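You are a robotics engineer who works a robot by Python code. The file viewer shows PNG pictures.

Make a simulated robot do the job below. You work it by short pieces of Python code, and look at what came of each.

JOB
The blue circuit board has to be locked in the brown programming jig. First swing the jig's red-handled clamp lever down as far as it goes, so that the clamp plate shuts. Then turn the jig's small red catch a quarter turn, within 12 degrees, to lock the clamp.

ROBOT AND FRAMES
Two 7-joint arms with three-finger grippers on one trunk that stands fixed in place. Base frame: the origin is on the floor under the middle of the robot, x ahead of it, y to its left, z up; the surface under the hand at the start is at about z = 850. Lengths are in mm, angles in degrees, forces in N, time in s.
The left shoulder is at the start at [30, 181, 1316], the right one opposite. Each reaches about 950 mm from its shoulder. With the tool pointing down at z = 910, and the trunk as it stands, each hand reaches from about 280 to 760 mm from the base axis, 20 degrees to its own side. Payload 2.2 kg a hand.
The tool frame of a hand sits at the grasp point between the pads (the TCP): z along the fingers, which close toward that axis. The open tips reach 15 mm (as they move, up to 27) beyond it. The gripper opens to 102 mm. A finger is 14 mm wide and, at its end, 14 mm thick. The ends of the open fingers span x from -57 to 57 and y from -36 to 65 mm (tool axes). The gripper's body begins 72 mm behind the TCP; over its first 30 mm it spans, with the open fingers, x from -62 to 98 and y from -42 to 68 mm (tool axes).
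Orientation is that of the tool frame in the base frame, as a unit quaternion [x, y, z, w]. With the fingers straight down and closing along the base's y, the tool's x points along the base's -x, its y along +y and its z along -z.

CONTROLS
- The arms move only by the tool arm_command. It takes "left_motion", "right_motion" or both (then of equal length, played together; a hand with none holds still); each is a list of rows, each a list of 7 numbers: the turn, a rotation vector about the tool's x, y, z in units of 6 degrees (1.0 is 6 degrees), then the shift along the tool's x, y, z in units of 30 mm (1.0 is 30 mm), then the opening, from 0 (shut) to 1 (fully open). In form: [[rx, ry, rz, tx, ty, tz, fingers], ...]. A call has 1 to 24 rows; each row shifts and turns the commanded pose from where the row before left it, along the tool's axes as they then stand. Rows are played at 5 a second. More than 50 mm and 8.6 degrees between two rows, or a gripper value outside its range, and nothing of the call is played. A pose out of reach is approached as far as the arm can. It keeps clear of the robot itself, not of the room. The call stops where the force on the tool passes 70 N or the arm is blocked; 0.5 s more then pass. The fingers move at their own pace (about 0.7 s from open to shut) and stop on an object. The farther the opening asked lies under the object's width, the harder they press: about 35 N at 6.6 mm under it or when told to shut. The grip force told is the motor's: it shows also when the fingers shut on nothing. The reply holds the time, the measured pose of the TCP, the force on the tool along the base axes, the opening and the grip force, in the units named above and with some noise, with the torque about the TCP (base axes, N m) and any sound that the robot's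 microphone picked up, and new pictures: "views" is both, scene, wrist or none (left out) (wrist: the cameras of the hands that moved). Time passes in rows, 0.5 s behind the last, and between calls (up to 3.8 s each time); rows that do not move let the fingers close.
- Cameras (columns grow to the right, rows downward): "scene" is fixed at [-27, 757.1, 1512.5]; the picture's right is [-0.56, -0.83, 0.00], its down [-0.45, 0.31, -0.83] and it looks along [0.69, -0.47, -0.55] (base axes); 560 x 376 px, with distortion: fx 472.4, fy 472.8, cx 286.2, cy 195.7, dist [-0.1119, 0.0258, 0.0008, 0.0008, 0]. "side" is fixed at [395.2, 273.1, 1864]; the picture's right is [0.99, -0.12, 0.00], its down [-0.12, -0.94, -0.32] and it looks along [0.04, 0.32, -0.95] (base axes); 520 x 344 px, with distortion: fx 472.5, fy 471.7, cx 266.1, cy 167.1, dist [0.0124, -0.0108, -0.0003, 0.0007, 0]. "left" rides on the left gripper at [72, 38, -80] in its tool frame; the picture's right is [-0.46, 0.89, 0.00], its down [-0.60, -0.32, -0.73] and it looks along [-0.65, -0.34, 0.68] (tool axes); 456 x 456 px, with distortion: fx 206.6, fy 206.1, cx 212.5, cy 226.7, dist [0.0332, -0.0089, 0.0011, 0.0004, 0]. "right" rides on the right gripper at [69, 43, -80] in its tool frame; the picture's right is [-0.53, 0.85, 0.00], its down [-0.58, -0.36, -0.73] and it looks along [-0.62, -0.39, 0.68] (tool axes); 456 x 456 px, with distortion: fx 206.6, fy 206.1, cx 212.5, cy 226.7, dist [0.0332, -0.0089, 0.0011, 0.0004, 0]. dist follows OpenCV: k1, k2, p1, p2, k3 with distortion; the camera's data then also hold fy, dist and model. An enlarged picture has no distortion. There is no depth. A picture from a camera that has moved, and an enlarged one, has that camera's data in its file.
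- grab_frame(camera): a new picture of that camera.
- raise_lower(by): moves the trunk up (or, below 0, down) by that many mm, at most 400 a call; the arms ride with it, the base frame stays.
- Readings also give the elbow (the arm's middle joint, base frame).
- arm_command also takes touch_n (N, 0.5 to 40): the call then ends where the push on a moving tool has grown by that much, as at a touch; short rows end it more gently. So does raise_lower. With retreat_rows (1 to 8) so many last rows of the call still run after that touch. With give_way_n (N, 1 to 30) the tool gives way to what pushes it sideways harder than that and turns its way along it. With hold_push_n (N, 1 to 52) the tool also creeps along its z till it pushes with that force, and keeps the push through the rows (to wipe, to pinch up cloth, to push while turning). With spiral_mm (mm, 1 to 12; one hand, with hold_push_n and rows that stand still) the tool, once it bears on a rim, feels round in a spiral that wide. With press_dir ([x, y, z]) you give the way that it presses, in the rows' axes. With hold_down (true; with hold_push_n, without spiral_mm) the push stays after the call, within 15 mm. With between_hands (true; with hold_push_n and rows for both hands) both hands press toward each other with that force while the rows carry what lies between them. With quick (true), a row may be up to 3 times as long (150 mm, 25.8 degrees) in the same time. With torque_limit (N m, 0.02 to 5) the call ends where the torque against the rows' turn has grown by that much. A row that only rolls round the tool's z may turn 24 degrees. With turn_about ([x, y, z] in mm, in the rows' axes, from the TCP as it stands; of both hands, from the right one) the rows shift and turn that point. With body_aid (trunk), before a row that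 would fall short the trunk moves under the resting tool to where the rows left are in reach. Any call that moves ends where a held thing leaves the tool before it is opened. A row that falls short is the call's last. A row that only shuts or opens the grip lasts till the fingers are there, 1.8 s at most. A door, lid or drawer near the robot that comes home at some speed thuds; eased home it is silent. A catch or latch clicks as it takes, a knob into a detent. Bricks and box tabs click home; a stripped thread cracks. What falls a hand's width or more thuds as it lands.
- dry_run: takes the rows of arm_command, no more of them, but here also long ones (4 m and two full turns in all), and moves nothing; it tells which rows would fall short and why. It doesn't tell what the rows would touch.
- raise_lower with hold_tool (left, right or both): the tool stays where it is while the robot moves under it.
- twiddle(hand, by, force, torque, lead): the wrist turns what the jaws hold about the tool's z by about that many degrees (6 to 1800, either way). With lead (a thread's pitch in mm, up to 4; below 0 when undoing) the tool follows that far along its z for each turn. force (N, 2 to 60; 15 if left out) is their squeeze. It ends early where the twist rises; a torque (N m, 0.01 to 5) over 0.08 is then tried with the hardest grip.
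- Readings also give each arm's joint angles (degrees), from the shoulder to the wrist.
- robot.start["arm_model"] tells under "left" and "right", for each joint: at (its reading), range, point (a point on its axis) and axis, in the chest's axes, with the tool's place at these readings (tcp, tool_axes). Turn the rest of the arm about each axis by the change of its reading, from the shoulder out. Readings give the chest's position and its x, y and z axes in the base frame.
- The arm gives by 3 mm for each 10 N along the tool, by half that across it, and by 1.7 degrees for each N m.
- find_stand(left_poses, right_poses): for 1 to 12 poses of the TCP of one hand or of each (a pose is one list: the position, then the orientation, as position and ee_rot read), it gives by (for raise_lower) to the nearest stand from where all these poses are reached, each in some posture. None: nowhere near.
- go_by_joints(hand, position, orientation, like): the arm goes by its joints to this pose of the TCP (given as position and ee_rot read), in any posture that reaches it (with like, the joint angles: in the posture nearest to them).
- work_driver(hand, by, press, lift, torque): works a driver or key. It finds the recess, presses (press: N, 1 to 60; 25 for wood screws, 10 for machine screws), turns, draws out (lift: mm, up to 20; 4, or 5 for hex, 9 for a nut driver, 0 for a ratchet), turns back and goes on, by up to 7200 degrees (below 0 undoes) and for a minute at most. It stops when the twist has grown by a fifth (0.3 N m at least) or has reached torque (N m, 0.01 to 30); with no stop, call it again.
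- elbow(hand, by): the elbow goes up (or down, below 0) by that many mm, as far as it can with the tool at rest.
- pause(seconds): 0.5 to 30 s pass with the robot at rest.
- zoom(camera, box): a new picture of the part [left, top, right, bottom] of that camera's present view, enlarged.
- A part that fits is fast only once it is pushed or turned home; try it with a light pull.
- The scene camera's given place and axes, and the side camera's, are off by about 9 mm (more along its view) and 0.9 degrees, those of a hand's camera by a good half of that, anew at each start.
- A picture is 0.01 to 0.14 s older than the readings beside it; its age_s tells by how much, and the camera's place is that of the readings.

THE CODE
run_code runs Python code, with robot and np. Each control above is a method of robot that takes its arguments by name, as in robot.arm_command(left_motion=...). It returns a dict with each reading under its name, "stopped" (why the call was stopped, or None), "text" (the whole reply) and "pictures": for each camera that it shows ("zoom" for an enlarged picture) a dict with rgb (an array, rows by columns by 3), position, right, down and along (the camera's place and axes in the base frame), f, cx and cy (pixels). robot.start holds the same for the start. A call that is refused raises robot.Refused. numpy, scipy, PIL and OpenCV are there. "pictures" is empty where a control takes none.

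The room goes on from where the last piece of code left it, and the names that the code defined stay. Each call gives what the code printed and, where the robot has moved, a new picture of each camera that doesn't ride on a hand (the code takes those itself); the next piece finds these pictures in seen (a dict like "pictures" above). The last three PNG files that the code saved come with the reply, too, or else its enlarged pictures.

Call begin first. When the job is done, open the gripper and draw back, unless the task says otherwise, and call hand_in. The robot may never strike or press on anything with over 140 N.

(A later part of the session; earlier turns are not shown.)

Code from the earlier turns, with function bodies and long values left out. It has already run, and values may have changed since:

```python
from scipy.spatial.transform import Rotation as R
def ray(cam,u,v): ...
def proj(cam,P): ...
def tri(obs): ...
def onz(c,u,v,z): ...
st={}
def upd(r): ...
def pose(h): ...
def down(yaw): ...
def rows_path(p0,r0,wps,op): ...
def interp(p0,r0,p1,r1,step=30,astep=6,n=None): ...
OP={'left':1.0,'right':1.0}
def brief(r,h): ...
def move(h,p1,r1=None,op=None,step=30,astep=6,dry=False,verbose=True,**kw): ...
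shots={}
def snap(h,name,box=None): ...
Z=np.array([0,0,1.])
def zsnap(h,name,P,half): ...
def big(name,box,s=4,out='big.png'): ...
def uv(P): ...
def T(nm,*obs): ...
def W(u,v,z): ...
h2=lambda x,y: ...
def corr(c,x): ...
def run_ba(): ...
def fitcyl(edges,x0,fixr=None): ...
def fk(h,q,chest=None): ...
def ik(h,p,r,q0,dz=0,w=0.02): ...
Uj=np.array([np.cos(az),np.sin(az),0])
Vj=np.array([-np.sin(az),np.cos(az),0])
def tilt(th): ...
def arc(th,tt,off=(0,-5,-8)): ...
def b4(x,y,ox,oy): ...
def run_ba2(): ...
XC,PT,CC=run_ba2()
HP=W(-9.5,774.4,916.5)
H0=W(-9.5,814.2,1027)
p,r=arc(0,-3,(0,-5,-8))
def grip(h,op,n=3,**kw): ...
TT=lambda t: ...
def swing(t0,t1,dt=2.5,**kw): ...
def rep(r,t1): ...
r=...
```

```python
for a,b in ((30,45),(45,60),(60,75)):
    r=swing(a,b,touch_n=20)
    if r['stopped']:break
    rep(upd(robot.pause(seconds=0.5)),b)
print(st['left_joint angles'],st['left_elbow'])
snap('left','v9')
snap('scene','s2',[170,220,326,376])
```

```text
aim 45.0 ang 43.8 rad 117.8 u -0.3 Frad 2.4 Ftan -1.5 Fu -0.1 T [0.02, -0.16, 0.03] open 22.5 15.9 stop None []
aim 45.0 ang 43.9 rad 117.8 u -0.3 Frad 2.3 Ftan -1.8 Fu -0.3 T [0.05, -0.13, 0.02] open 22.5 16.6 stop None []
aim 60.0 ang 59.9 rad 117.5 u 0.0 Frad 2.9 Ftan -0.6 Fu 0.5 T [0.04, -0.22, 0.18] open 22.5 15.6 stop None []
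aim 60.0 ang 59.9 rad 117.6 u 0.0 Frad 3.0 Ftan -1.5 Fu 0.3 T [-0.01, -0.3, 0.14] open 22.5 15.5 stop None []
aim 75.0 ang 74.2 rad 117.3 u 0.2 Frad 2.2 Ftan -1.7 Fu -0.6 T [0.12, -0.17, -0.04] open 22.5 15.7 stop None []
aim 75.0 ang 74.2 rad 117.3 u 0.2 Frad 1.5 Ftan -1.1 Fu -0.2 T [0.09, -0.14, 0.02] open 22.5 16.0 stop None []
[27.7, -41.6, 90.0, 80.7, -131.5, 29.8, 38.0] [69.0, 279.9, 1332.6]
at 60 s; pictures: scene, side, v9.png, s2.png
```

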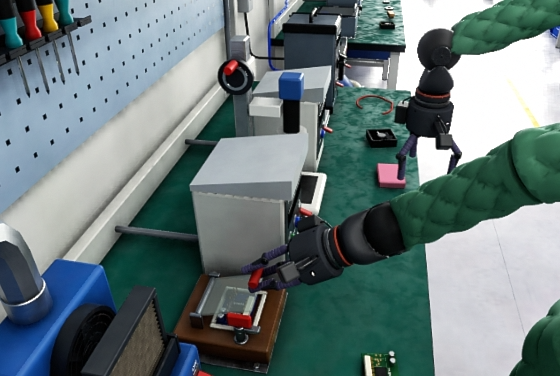

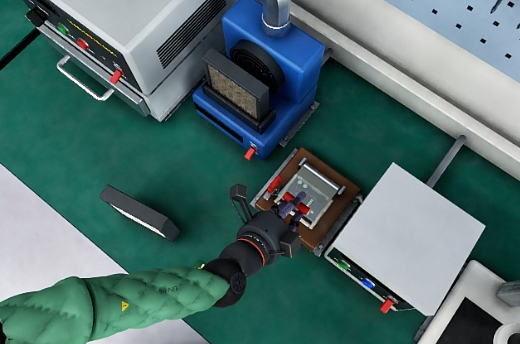

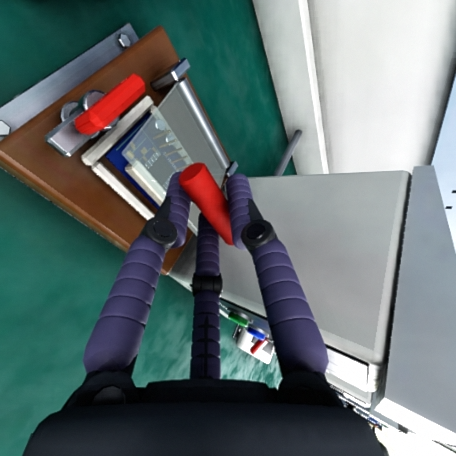

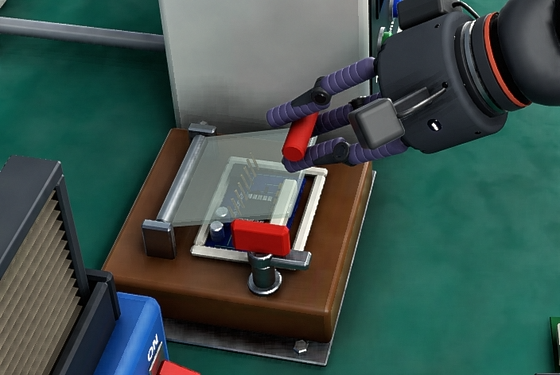

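```python
cur=75
for b in (82,86,88,90,92):
    r=swing(cur,b,dt=1,touch_n=10)
    r2=upd(robot.pause(seconds=0.6));rep(r2,b);cur=b
    if r['stopped'] or np.linalg.norm(r2['left_mean force'])>9:break
print(r['text'])
snap('left','v9')
snap('scene','s2',[170,260,290,376])
```

```text
aim 82.0 ang 81.5 rad 117.6 u 0.5 Frad 3.2 Ftan -1.3 Fu 1.8 T [0.11, -0.18, 0.03] open 22.5 16.4 stop None []
aim 82.0 ang 81.8 rad 117.5 u 0.5 Frad 3.1 Ftan -1.5 Fu 1.9 T [0.04, -0.26, -0.08] open 22.5 16.2 stop None []
aim 86.0 ang 86.2 rad 118.8 u 1.1 Frad 0.7 Ftan -0.7 Fu 1.8 T [0.09, -0.2, 0.0] open 22.5 16.4 stop None []
aim 86.0 ang 86.3 rad 118.8 u 1.2 Frad -0.0 Ftan -0.9 Fu 1.6 T [0.05, -0.2, -0.01] open 22.5 16.1 stop None []
aim 88.0 ang 88.3 rad 118.5 u 0.5 Frad 1.3 Ftan 0.3 Fu 2.1 T [0.03, -0.14, -0.19] open 22.5 15.6 stop None []
aim 88.0 ang 88.3 rad 118.5 u 0.6 Frad 2.1 Ftan -0.2 Fu 1.6 T [0.01, -0.14, -0.19] open 22.5 16.3 stop None []
aim 90.0 ang 90.5 rad 119.2 u 0.0 Frad 5.1 Ftan -1.3 Fu 2.1 T [0.04, -0.19, 0.02] open 22.5 15.9 stop None ['heard: click']
aim 90.0 ang 90.6 rad 119.2 u 0.1 Frad 4.2 Ftan -1.1 Fu 2.3 T [0.05, -0.2, 0.05] open 22.5 15.7 stop None []
aim 92.0 ang 92.1 rad 119.4 u 1.0 Frad 5.5 Ftan -4.8 Fu -0.0 T [-0.04, -0.09, 0.04] open 22.5 15.8 stop None []
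aim 92.0 ang 92.1 rad 119.4 u 1.0 Frad 6.3 Ftan -4.4 Fu 0.2 T [-0.03, -0.05, 0.06] open 22.5 15.8 stop None []
clock: 68.0
left_position: [453.9, 467.4, 950.5]
left_ee_rot: [0.314, 0.747, 0.54, 0.227]
left_wrist_force: [-2.7, -2.6, 6.2]
left_torque: [-0.04, -0.09, 0.04]
left_opening: 22.5
left_gripper_force: 15.8
left_joint angles: [30.6, -26.9, 85.3, 89.5, -159.9, 55.6, 65.3]
left_elbow: [113.6, 302.4, 1321.2]
right_position: [486.5, 91.7, 1056.5]
right_ee_rot: [0.0, 1.0, -0.001, -0.001]
right_wrist_force: [0.2, 0.9, -0.4]
right_torque: [0.02, 0.0, -0.02]
right_opening: 99.7
right_gripper_force: 0.0
right_joint angles: [-34.7, 33.0, 12.9, 83.8, -18.5, 63.2, 44.9]
right_elbow: [246.5, -127.2, 1412.3]
left joints allow a turn about the tool's z of: [240.0, -110.0]
trunk travel left (down, up): [-200.0, 340.0]
chest position: [2.0, 0.6, 1114.9]
chest axes: [[1.0, 0.0001, -0.0017], [-0.0001, 1.0, -0.0006], [0.0017, 0.0006, 1.0]]
at 69 s; pictures: scene, side, v9.png, s2.png
```

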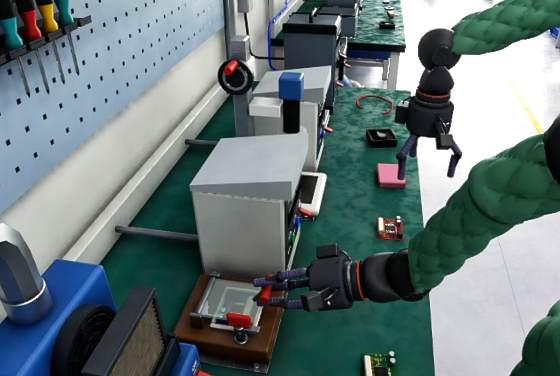

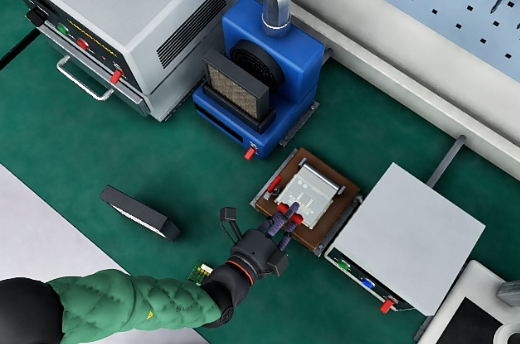

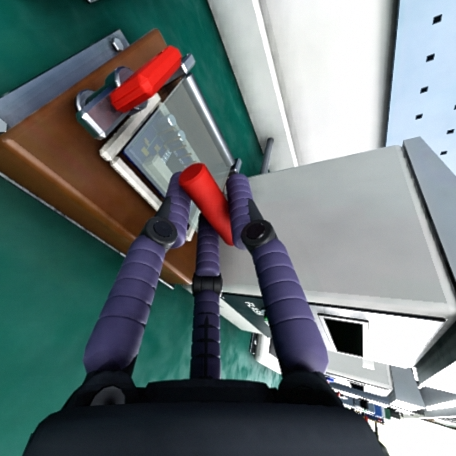

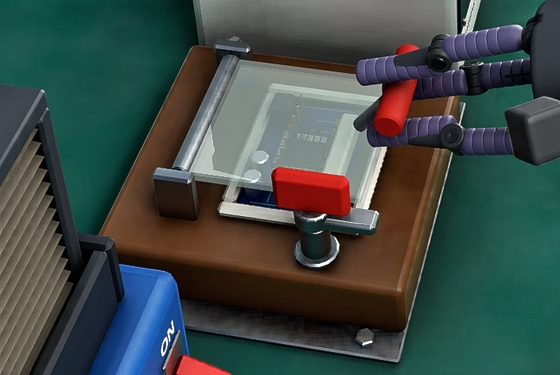

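```python
p,rr=pose('left')
def shift(h,d,n=2,**kw):
    p,rr=pose(h);t=rr.inv().apply(np.array(d,float))/30/n
    return upd(robot.arm_command(**{h+'_motion':[[0,0,0,*map(float,t),OP[h]]]*n},**kw))
for i in range(2):
    r=shift('left',-Z*1.8+Vj*0.3,touch_n=12);rep(r,93+i)
    r2=upd(robot.pause(seconds=0.6));rep(r2,93+i)
    if np.linalg.norm(r2['left_mean force'])>15:break
snap('scene','s3',[170,260,290,376])
snap('left','v10')
```

```text
aim 93.0 ang 92.1 rad 119.4 u 1.0 Frad 7.1 Ftan -6.5 Fu 0.5 T [0.01, -0.1, 0.03] open 22.5 15.7 stop None []
aim 93.0 ang 92.2 rad 119.3 u 1.0 Frad 7.4 Ftan -6.5 Fu 0.0 T [-0.02, -0.06, 0.04] open 22.5 15.9 stop None []
aim 94.0 ang 92.1 rad 119.3 u 1.0 Frad 10.4 Ftan -10.0 Fu 1.5 T [0.06, -0.14, 0.04] open 22.5 15.8 stop None []
aim 94.0 ang 92.1 rad 119.4 u 1.0 Frad 11.1 Ftan -9.0 Fu 2.7 T [0.06, -0.15, 0.02] open 22.5 16.1 stop None []
at 71 s; pictures: scene, side, s3.png, v10.png
```

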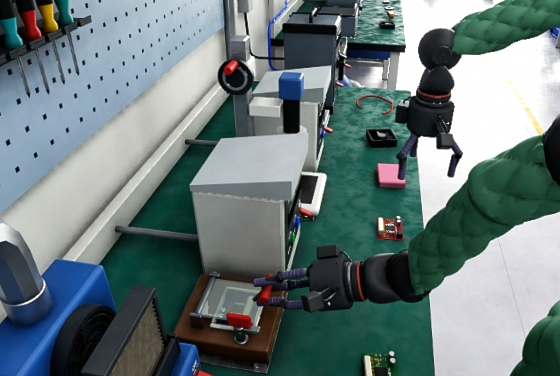

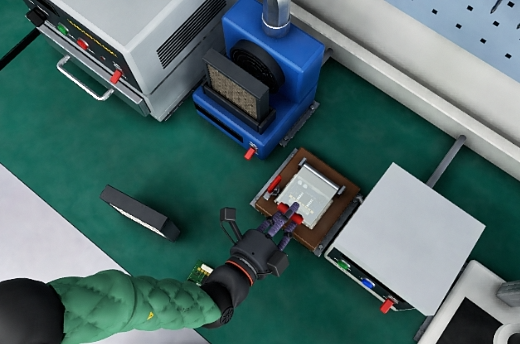

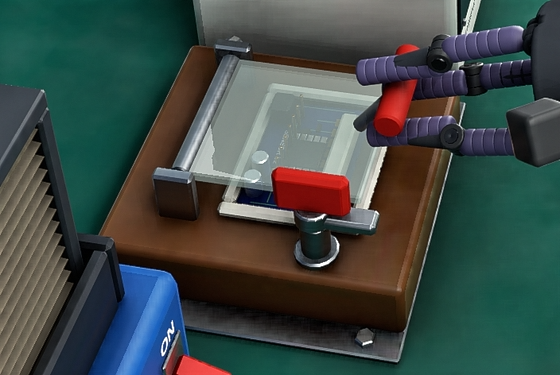

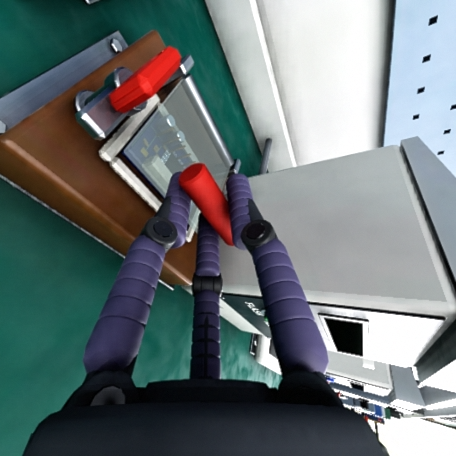

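```python
r=shift('left',Z*3.0-Vj*0.8);rep(upd(robot.pause(seconds=0.5)),92)
r=grip('left',0.42,n=4)
snap('scene','s3',[170,260,290,376])
p,rr=pose('left')
r=move('left',p+rr.apply([0,0,-50]),step=6,touch_n=4)
snap('scene','s4',[170,260,290,376])
snap('left','v10')
```

```text
aim 92.0 ang 92.2 rad 119.3 u 1.0 Frad 6.5 Ftan -4.7 Fu 2.9 T [0.1, -0.21, 0.02] open 22.5 15.3 stop None []
left pos [453.4 467.4 950.5] x [-0.699  0.715  0.001] z [ 0.681  0.665 -0.308] F [0.1, 1.1, 0.2] T [-0.02, -0.01, -0.01] open 40.1 gf 0.1 stopped None t 74.9
[0.35, -0.31, 0.15]
left pos [421.4 437.  964.3] x [-0.698  0.716 -0.001] z [ 0.679  0.662 -0.318] F [0.4, -0.2, 0.2] T [0.02, 0.01, -0.02] open 40.1 gf 0.1 stopped None t 77.4
at 77 s; pictures: scene, side, s3.png, s4.png, v10.png
```

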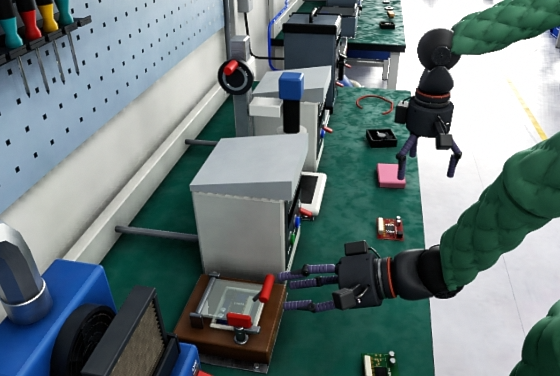

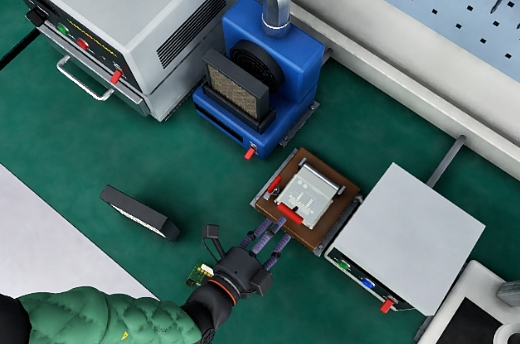

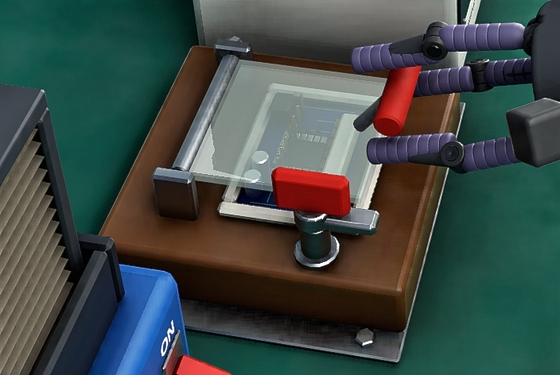

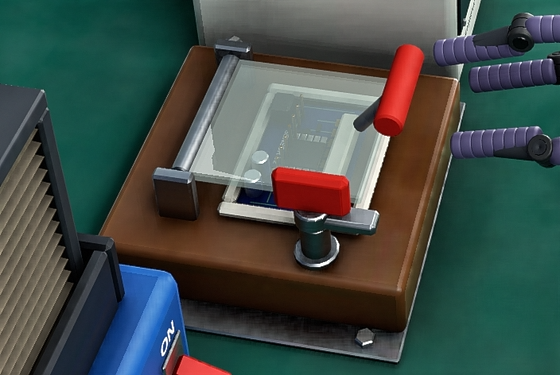

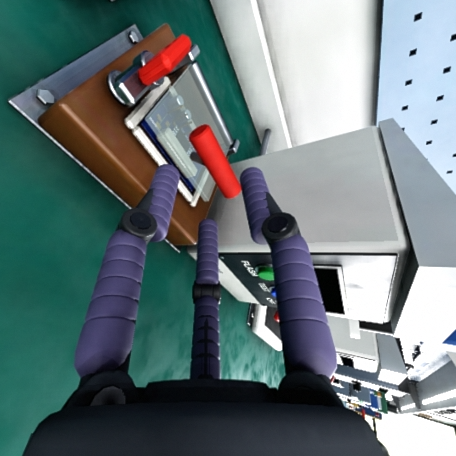

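```python
move('left',W(-11,595,1030),tilt(60),step=20,astep=4)
move('left',W(-30,620,1060),tilt(0),step=20,astep=4)
print(st['left_joint angles'])
move('left',W(-70,680,1030),down(-15.5),step=20,astep=5)
upd(robot.pause(seconds=0.5))
print(st['left_joint angles'])
zsnap('left','k1',W(-60,694,935),50)
snap('left','k1f')
snap('scene','s4',[130,180,326,376])
```

```text
left pos [ 412.2  428.3 1032.5] x [-0.704  0.71   0.004] z [ 0.614  0.612 -0.499] F [0.9, -0.2, -0.1] T [0.0, 0.03, 0.0] open 40.1 gf 0.0 stopped None t 78.8
left pos [ 417.2  457.5 1057.6] x [-0.702  0.712  0.003] z [-0.001  0.003 -1.   ] F [0.4, -0.4, 0.5] T [-0.01, 0.04, 0.02] open 40.1 gf 0.0 stopped None t 82.6
[27.4, 6.6, 6.1, 100.9, -21.1, 58.4, -62.9]
left pos [ 431.6  532.9 1029.7] x [-0.963  0.269 -0.001] z [-0.001 -0.004 -1.   ] F [0.2, -0.2, 0.0] T [0.01, -0.03, 0.01] open 40.1 gf 0.1 stopped None t 84.6
[34.8, 15.0, 5.4, 90.3, -19.2, 58.8, -42.1]
at 85 s; pictures: scene, side, k1.png, k1f.png, s4.png
```

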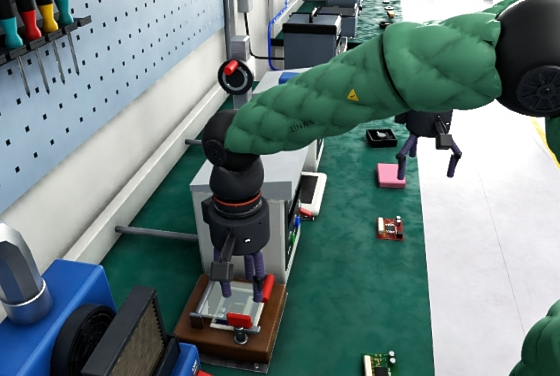

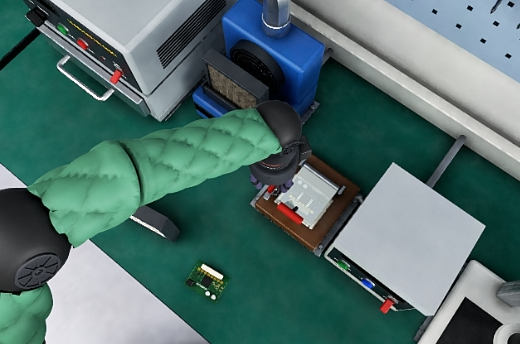

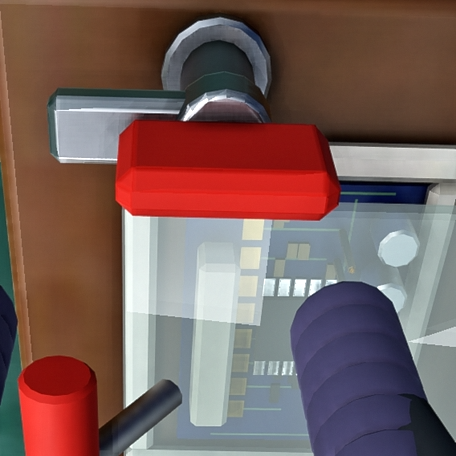

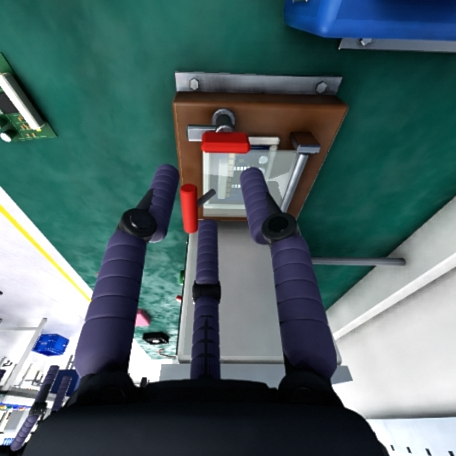

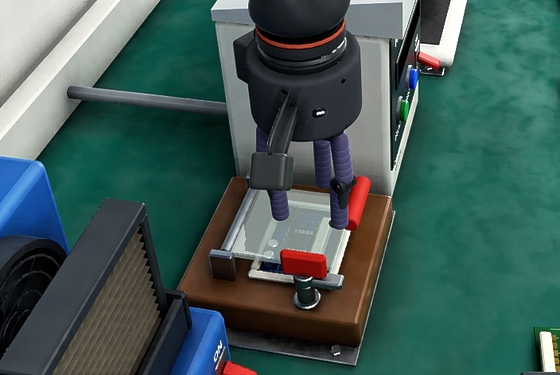

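```python
move('left',W(-75,694,1010),down(-15.5),step=20)
move('left',W(-75,694,1010),down(74.5),astep=5,touch_n=6)
upd(robot.pause(seconds=0.5))
print(st['left_joint angles'])
zsnap('left','k2',W(-70,694,935),50)
snap('left','k2f')
snap('scene','s4',[130,180,326,376])
```

```text
left pos [ 437.4  544.  1011.4] x [-0.965  0.264 -0.   ] z [-0.    -0.002 -1.   ] F [-0.4, -0.3, 0.2] T [0.0, 0.02, 0.0] open 40.1 gf 0.1 stopped None t 86.0
left pos [ 438.1  543.2 1009.2] x [-0.268 -0.964 -0.   ] z [ 0.003 -0.    -1.   ] F [0.2, -0.1, -0.3] T [0.0, -0.02, 0.01] open 40.1 gf 0.1 stopped None t 90.2
[36.2, 15.9, 9.0, 87.0, -19.1, 57.0, 47.1]
at 91 s; pictures: scene, side, k2.png, k2f.png, s4.png
```

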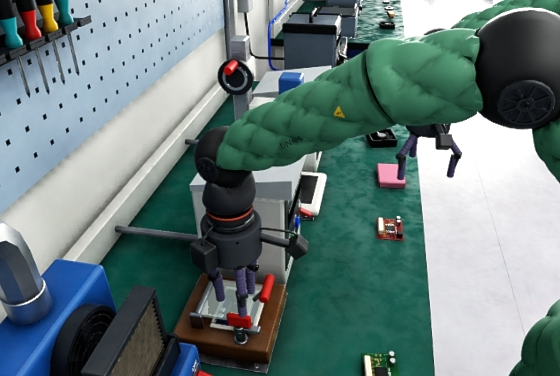

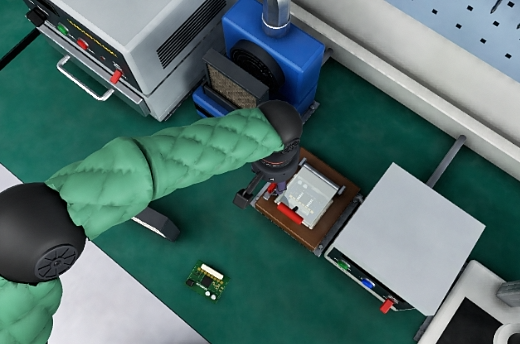

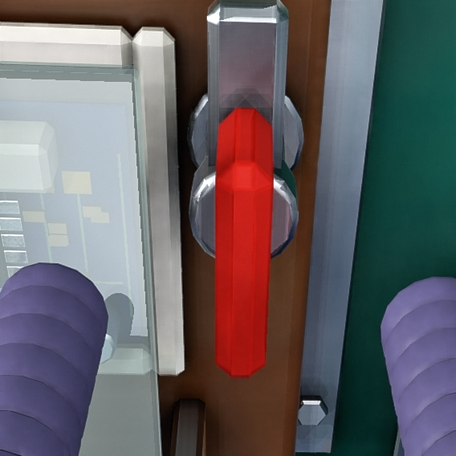

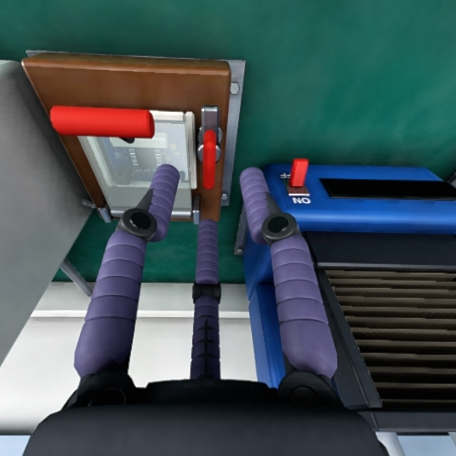

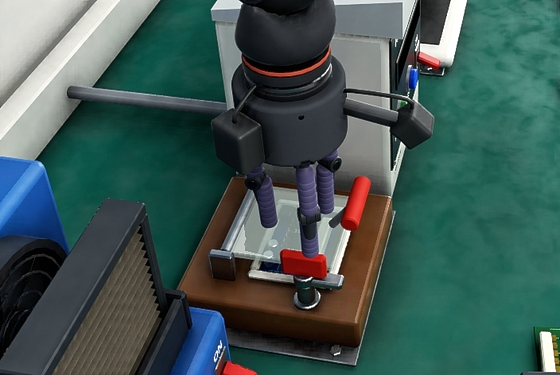

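```python
K1=corr(shots['k1'],XC);K2=corr(shots['k2'],XC)
T('top front',(K1,131,198),(K2,243,190))
T('top back',(K1,325,202),(K2,241,374))
T('base ring',(K1,217,68),(K2,246,135))
T('bar tip top',(K1,58,133),(K2,247,22))
for zz in (947,950):
    print(zz,'thick',uv(onz(K2,217,260,zz-2)),uv(onz(K2,271,260,zz-2)),'len',uv(onz(K1,115,195,zz-2)),uv(onz(K1,341,195,zz-2)))
print('post top',uv(onz(K2,190,215,927)),uv(onz(K2,298,215,927)),uv(onz(K1,179,121,927)),uv(onz(K1,269,121,927)))
```

```text
top front [426.3 532.7 953.8] uvz [-75.2 678.1 953.8] [0.4, 0.4]
top back [449.9 556.3 953.9] uvz [-75.2 711.5 953.9] [0.5, 0.5]
base ring [438.2 545.  895.4] uvz [-75.5 695.2 895.4] [0.3, 0.3]
bar tip top [416.  522.6 928.4] uvz [-75.4 663.7 928.4] [0.6, 0.6]
947 thick [-71.3 694.4 945. ] [-80.3 694.2 945. ] len [-71.1 675.4 945. ] [-71.8 716.2 945. ]
950 thick [-71.4 692.7 948. ] [-80.3 692.5 948. ] len [-72.5 675.4 948. ] [-73.3 715.6 948. ]
post top [-65.9 695.9 927. ] [-85.4 695.5 927. ] [-77.  686.9 927. ] [-77.3 703.9 927. ]
at 91 s; pictures: none, as the robot has not moved
```

```python
CA=W(-75.4,695,0)
def cpose(a,z,off=3.8):
    Rz=R.from_euler('z',a,degrees=True)
    return CA+Z*z+Rz.apply(-Uj*off),down(-15.5+a)
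move('left',*cpose(0,1005),astep=6)
move('left',*cpose(0,988),step=8)
upd(robot.pause(seconds=0.5));print(uv(pose('left')[0]))
move('left',*cpose(0,960),step=4,touch_n=4)
upd(robot.pause(seconds=0.5));print(uv(pose('left')[0]))
snap('left','k3',[130,140,290,300])
snap('scene','s4',[190,250,300,360])
```

```text
left pos [ 436.6  546.7 1003.5] x [-0.963  0.269  0.006] z [-0.006 -0.001 -1.   ] F [-0.2, -0.1, 0.4] T [0.03, -0.02, 0.02] open 40.1 gf 0.1 stopped None t 94.2
left pos [435.3 546.6 989.1] x [-0.962  0.271 -0.006] z [ 0.006  0.001 -1.   ] F [0.4, -0.6, 0.5] T [0.02, -0.01, -0.01] open 40.1 gf 0.0 stopped None t 95.1
[-78.9 694.4 988.9]
left pos [434.6 548.8 959.9] x [-0.965  0.262  0.002] z [-0.002  0.    -1.   ] F [-0.2, 0.1, -0.5] T [0.0, -0.03, -0.02] open 40.1 gf 0.2 stopped None t 97.6
[-81.  695.3 959.8]
at 98 s; pictures: scene, side, k3.png, s4.png
```

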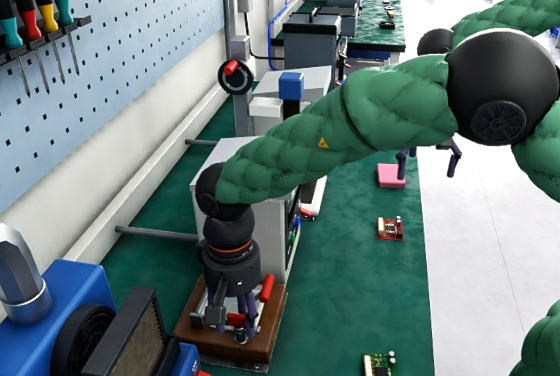

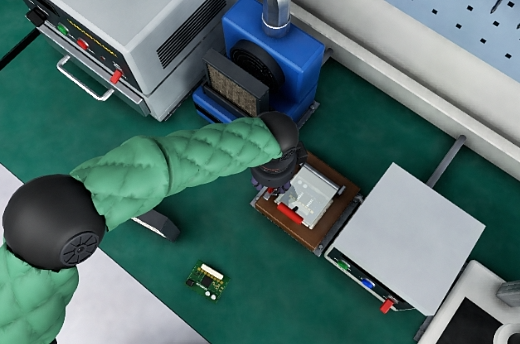

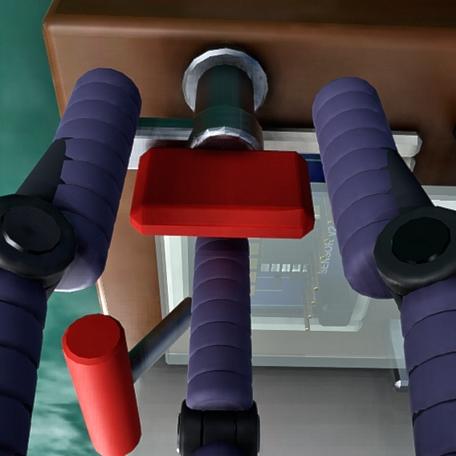

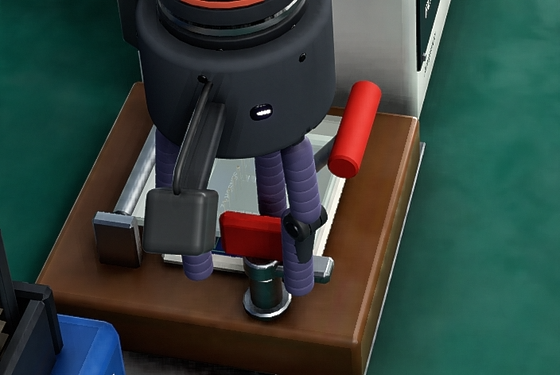

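```python
r=shift('left',Uj*1.7);print(uv(pose('left')[0]))
r=grip('left',0.22)
r=grip('left',0.10,n=4);print(uv(pose('left')[0]))
snap('left','k3',[130,140,290,300])
snap('scene','s4',[190,250,300,360])
```

```text
[-78.1 695.2 959.5]
left pos [436.1 546.9 959.7] x [-0.965  0.262  0.004] z [-0.004  0.001 -1.   ] F [0.1, 0.3, -0.5] T [0.01, -0.03, -0.03] open 20.2 gf 0.0 stopped None t 100.1
[-0.06, -0.12, -0.03]
left pos [436.5 546.6 959.9] x [-0.966  0.26   0.001] z [-0.003 -0.004 -1.   ] F [3.3, -0.7, -0.3] T [-0.02, -0.03, 0.06] open 14.0 gf 35.1 stopped None t 101.7
[1.37, -0.87, 0.08]
[-77.9 695.2 959.9]
at 102 s; pictures: scene, side, k3.png, s4.png
```

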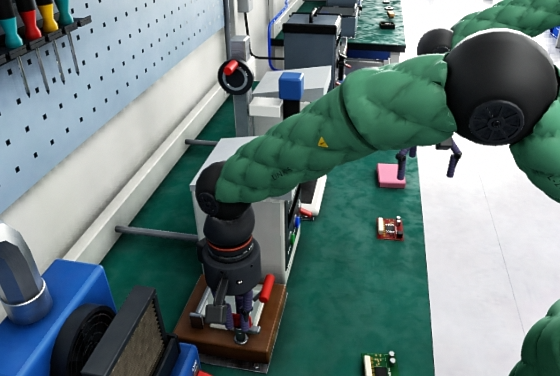

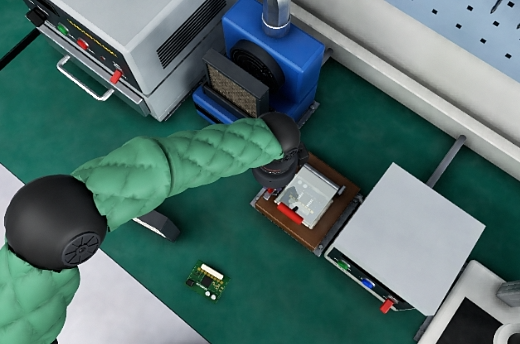

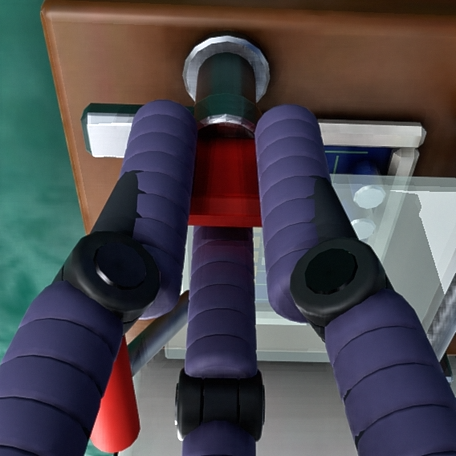

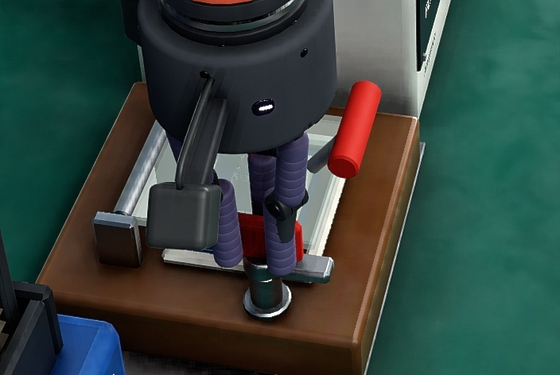

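```python
def yaw_now():
    x=pose('left')[1].apply([-1,0,0]);return np.degrees(np.arctan2(x[1],x[0]))
def turn(a0,a1,da=2.5,lim=0.6):
    n=max(1,int(round(abs(a1-a0)/da)));w=[cpose(a,960,3.5) for a in np.linspace(a0,a1,n+1)]
    r=upd(robot.arm_command(left_motion=rows_path(*w[0],w[1:],OP['left']),torque_limit=lim))
    r2=upd(robot.pause(seconds=0.5))
    print('aim',a1,'turned %.1f'%(yaw_now()+15.5),uv(pose('left')[0]),'F',r2['left_mean force'],'T',r['left_torque'],r2['left_torque'],'open',r2['left_opening'],'stop',r['stopped'],[l for l in (r['text']+'\n'+r2['text']).split('\n') if 'heard' in l or 'short' in l])
    return r
for a,b in((0,10),(10,30)):
    r=turn(a,b)
    if r['stopped']:break
snap('left','k3',[130,140,290,300])
snap('scene','s4',[190,250,300,360])
```

```text
aim 10 turned 10.1 [-77.9 694.4 959.9] F [5.07, -2.55, 0.22] T [-0.01, 0.0, -0.03] [0.0, -0.02, -0.06] open 14.0 stop None []
aim 30 turned 30.1 [-77.1 693.9 961.1] F [3.72, -5.18, 0.13] T [0.01, -0.01, -0.05] [0.02, -0.03, -0.06] open 14.0 stop None []
at 106 s; pictures: scene, side, k3.png, s4.png
```

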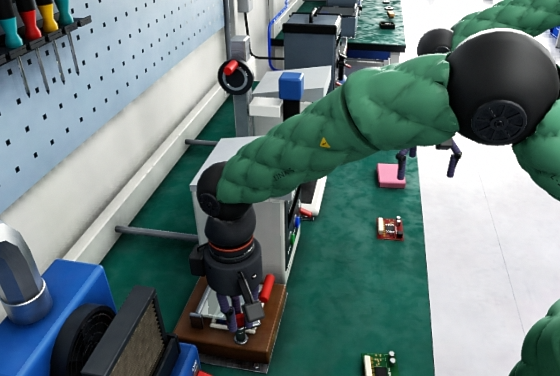

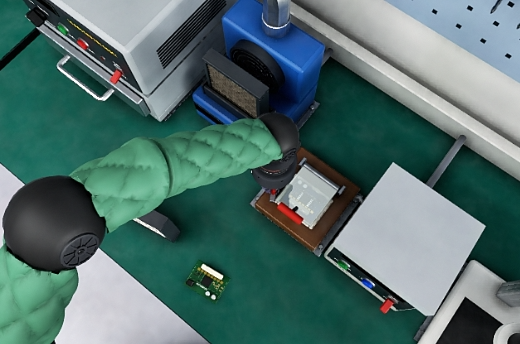

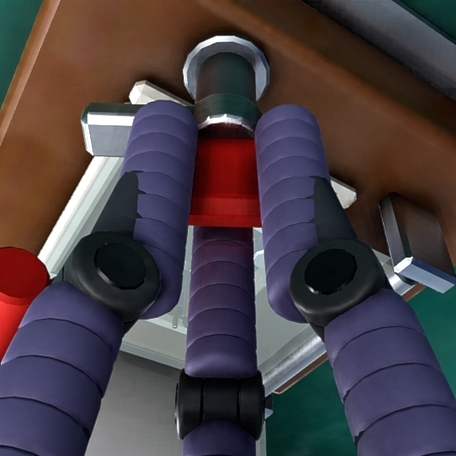

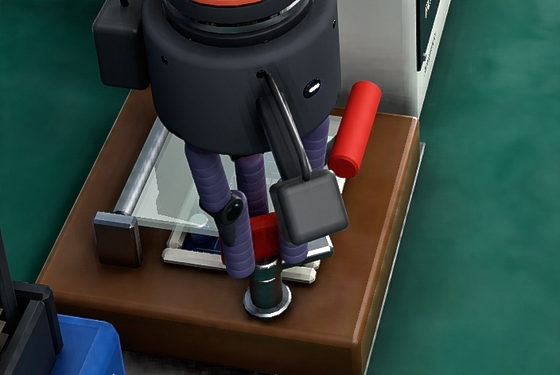

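```python
def relieve():
    F=np.array(upd(robot.pause(seconds=0.5))['left_mean force']);F[2]=0
    if np.linalg.norm(F)>4: shift('left',F*0.15)
for a,b in((30,55),(55,75),(75,85),(85,90)):
    relieve()
    r=turn(a,b,lim=0.5)
    if r['stopped']:break
snap('left','k3',[130,140,290,300])
snap('scene','s4',[190,250,300,360])
```

```text
aim 55 turned 55.1 [-77.1 692.2 959.4] F [1.58, -3.37, 0.26] T [0.04, -0.06, -0.07] [0.04, -0.07, -0.09] open 14.0 stop None []
aim 75 turned 74.9 [-75.6 691.6 960.2] F [0.68, -3.27, 0.15] T [-0.16, -0.31, -0.05] [-0.12, -0.29, -0.06] open 14.0 stop None []
aim 85 turned 85.0 [-75.1 691.1 959.2] F [2.45, -3.44, 0.18] T [-0.12, -0.29, 0.0] [-0.09, -0.27, -0.02] open 14.0 stop None []
aim 90 turned 90.0 [-74.7 691.  959.2] F [4.97, -2.01, -0.02] T [-0.19, -0.23, -0.04] [-0.17, -0.22, -0.03] open 14.0 stop None ['heard: click']
at 118 s; pictures: scene, side, k3.png, s4.png
```

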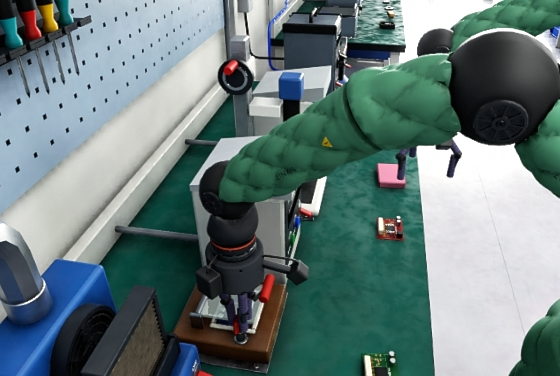

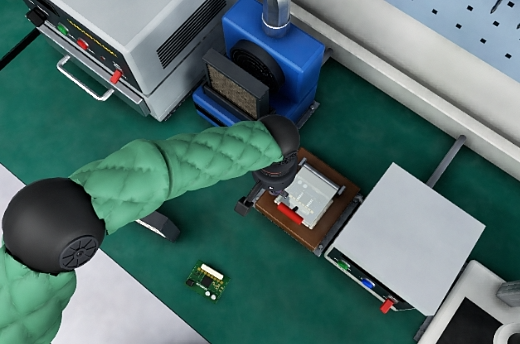

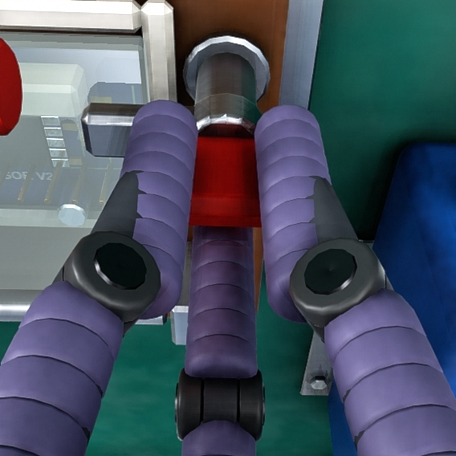

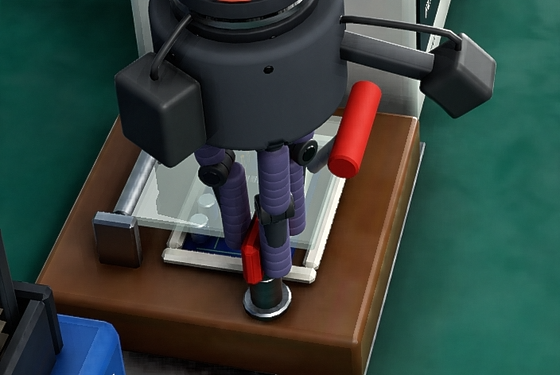

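```python
relieve()
r=grip('left',0.36,n=4)
p,rr=pose('left')
move('left',p+Z*55,step=5,touch_n=4)
upd(robot.pause(seconds=0.5))
zsnap('left','k5',W(-60,694,935),50)
move('left',W(-40,680,1090),down(74.5),op=1.0,step=20)
upd(robot.pause(seconds=0.5))
zsnap('left','k6',W(-20,710,925),75)
snap('scene','s5',[170,260,290,376])
K5=corr(shots['k5'],XC)
```

```text
left pos [435.7 542.1 959.2] x [-0.268 -0.964  0.004] z [-0.006 -0.002 -1.   ] F [-0.6, 0.3, 0.1] T [0.0, 0.0, 0.0] open 34.8 gf 0.1 stopped None t 120.6
[0.43, -0.52, -0.08]
left pos [ 435.1  541.8 1014.4] x [-0.266 -0.964  0.002] z [-0.004 -0.001 -1.   ] F [0.2, 0.4, -0.6] T [0.03, 0.0, 0.01] open 34.8 gf 0.0 stopped None t 123.3
left pos [ 453.   510.  1090.7] x [-0.268 -0.963  0.005] z [ 0.005 -0.006 -1.   ] F [0.5, -0.1, -0.1] T [0.01, 0.02, 0.0] open 100.0 gf 0.1 stopped None t 125.6
at 126 s; pictures: scene, side, k5.png, k6.png, s5.png
```

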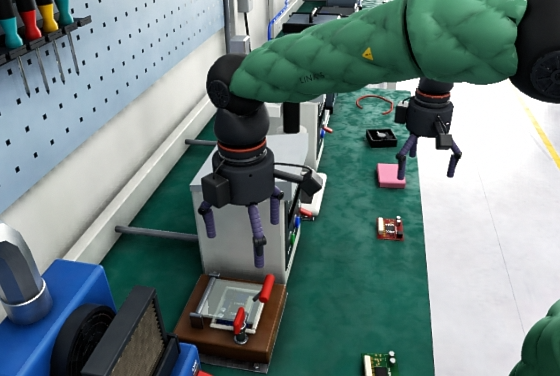

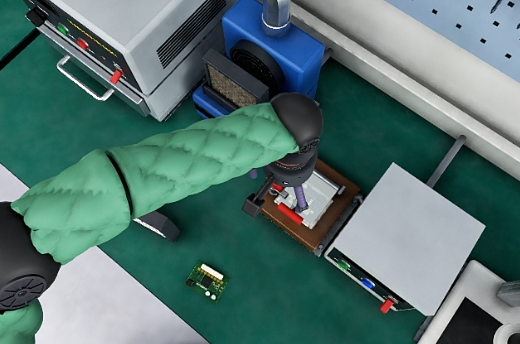

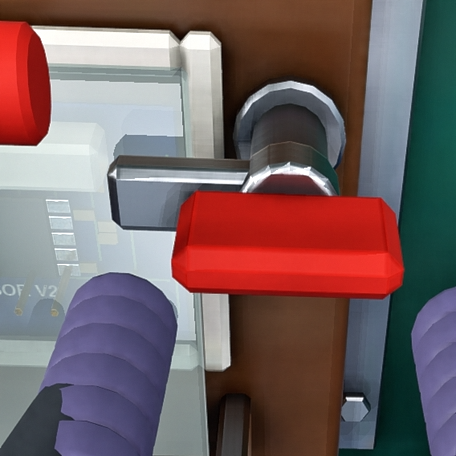

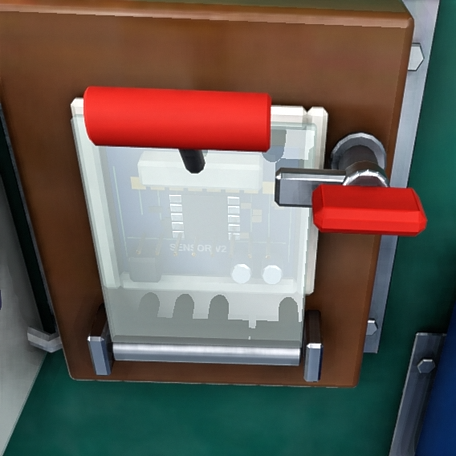

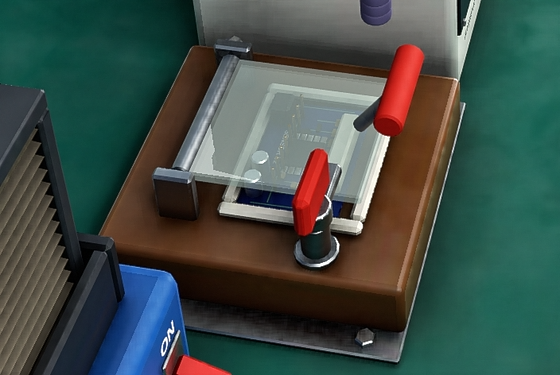

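```python
a=onz(K5,190,293,953);b=onz(K5,388,298,953);d=a-b
a0=onz(K1,131,215,953);b0=onz(K1,322,219,953);d0=a0-b0
A1=np.degrees(np.arctan2(d[1],d[0]));A0=np.degrees(np.arctan2(d0[1],d0[0]))
print('knob az before',A0,'after',A1,'turn',(A1-A0)%360)
move('left',W(-60,600,1200),down(40),op=1.0,step=25)
upd(robot.pause(seconds=2))
snap('scene','s6',[170,260,290,376])
snap('side','s7',[240,130,370,260])
```

```text
knob az before -135.24175290926823 after -45.47945139879661 turn 89.76230151047162
left pos [ 382.4  464.6 1198.8] x [-0.765 -0.645 -0.007] z [ 0.004  0.006 -1.   ] F [0.9, -0.5, 0.1] T [-0.02, -0.01, -0.01] open 100.0 gf 0.1 stopped None t 128.0
at 130 s; pictures: scene, side, s6.png, s7.png
```

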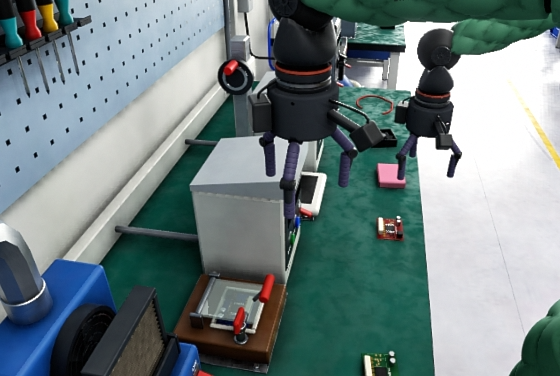

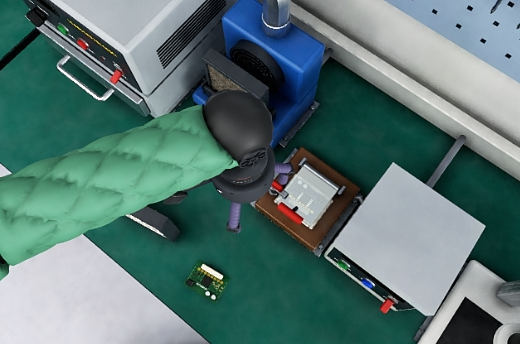

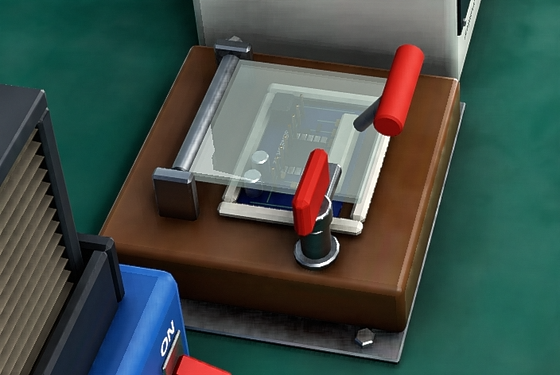

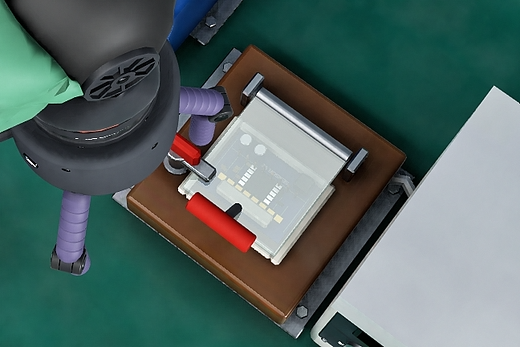

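Request:
hand_in()

```text
Handed in.
```

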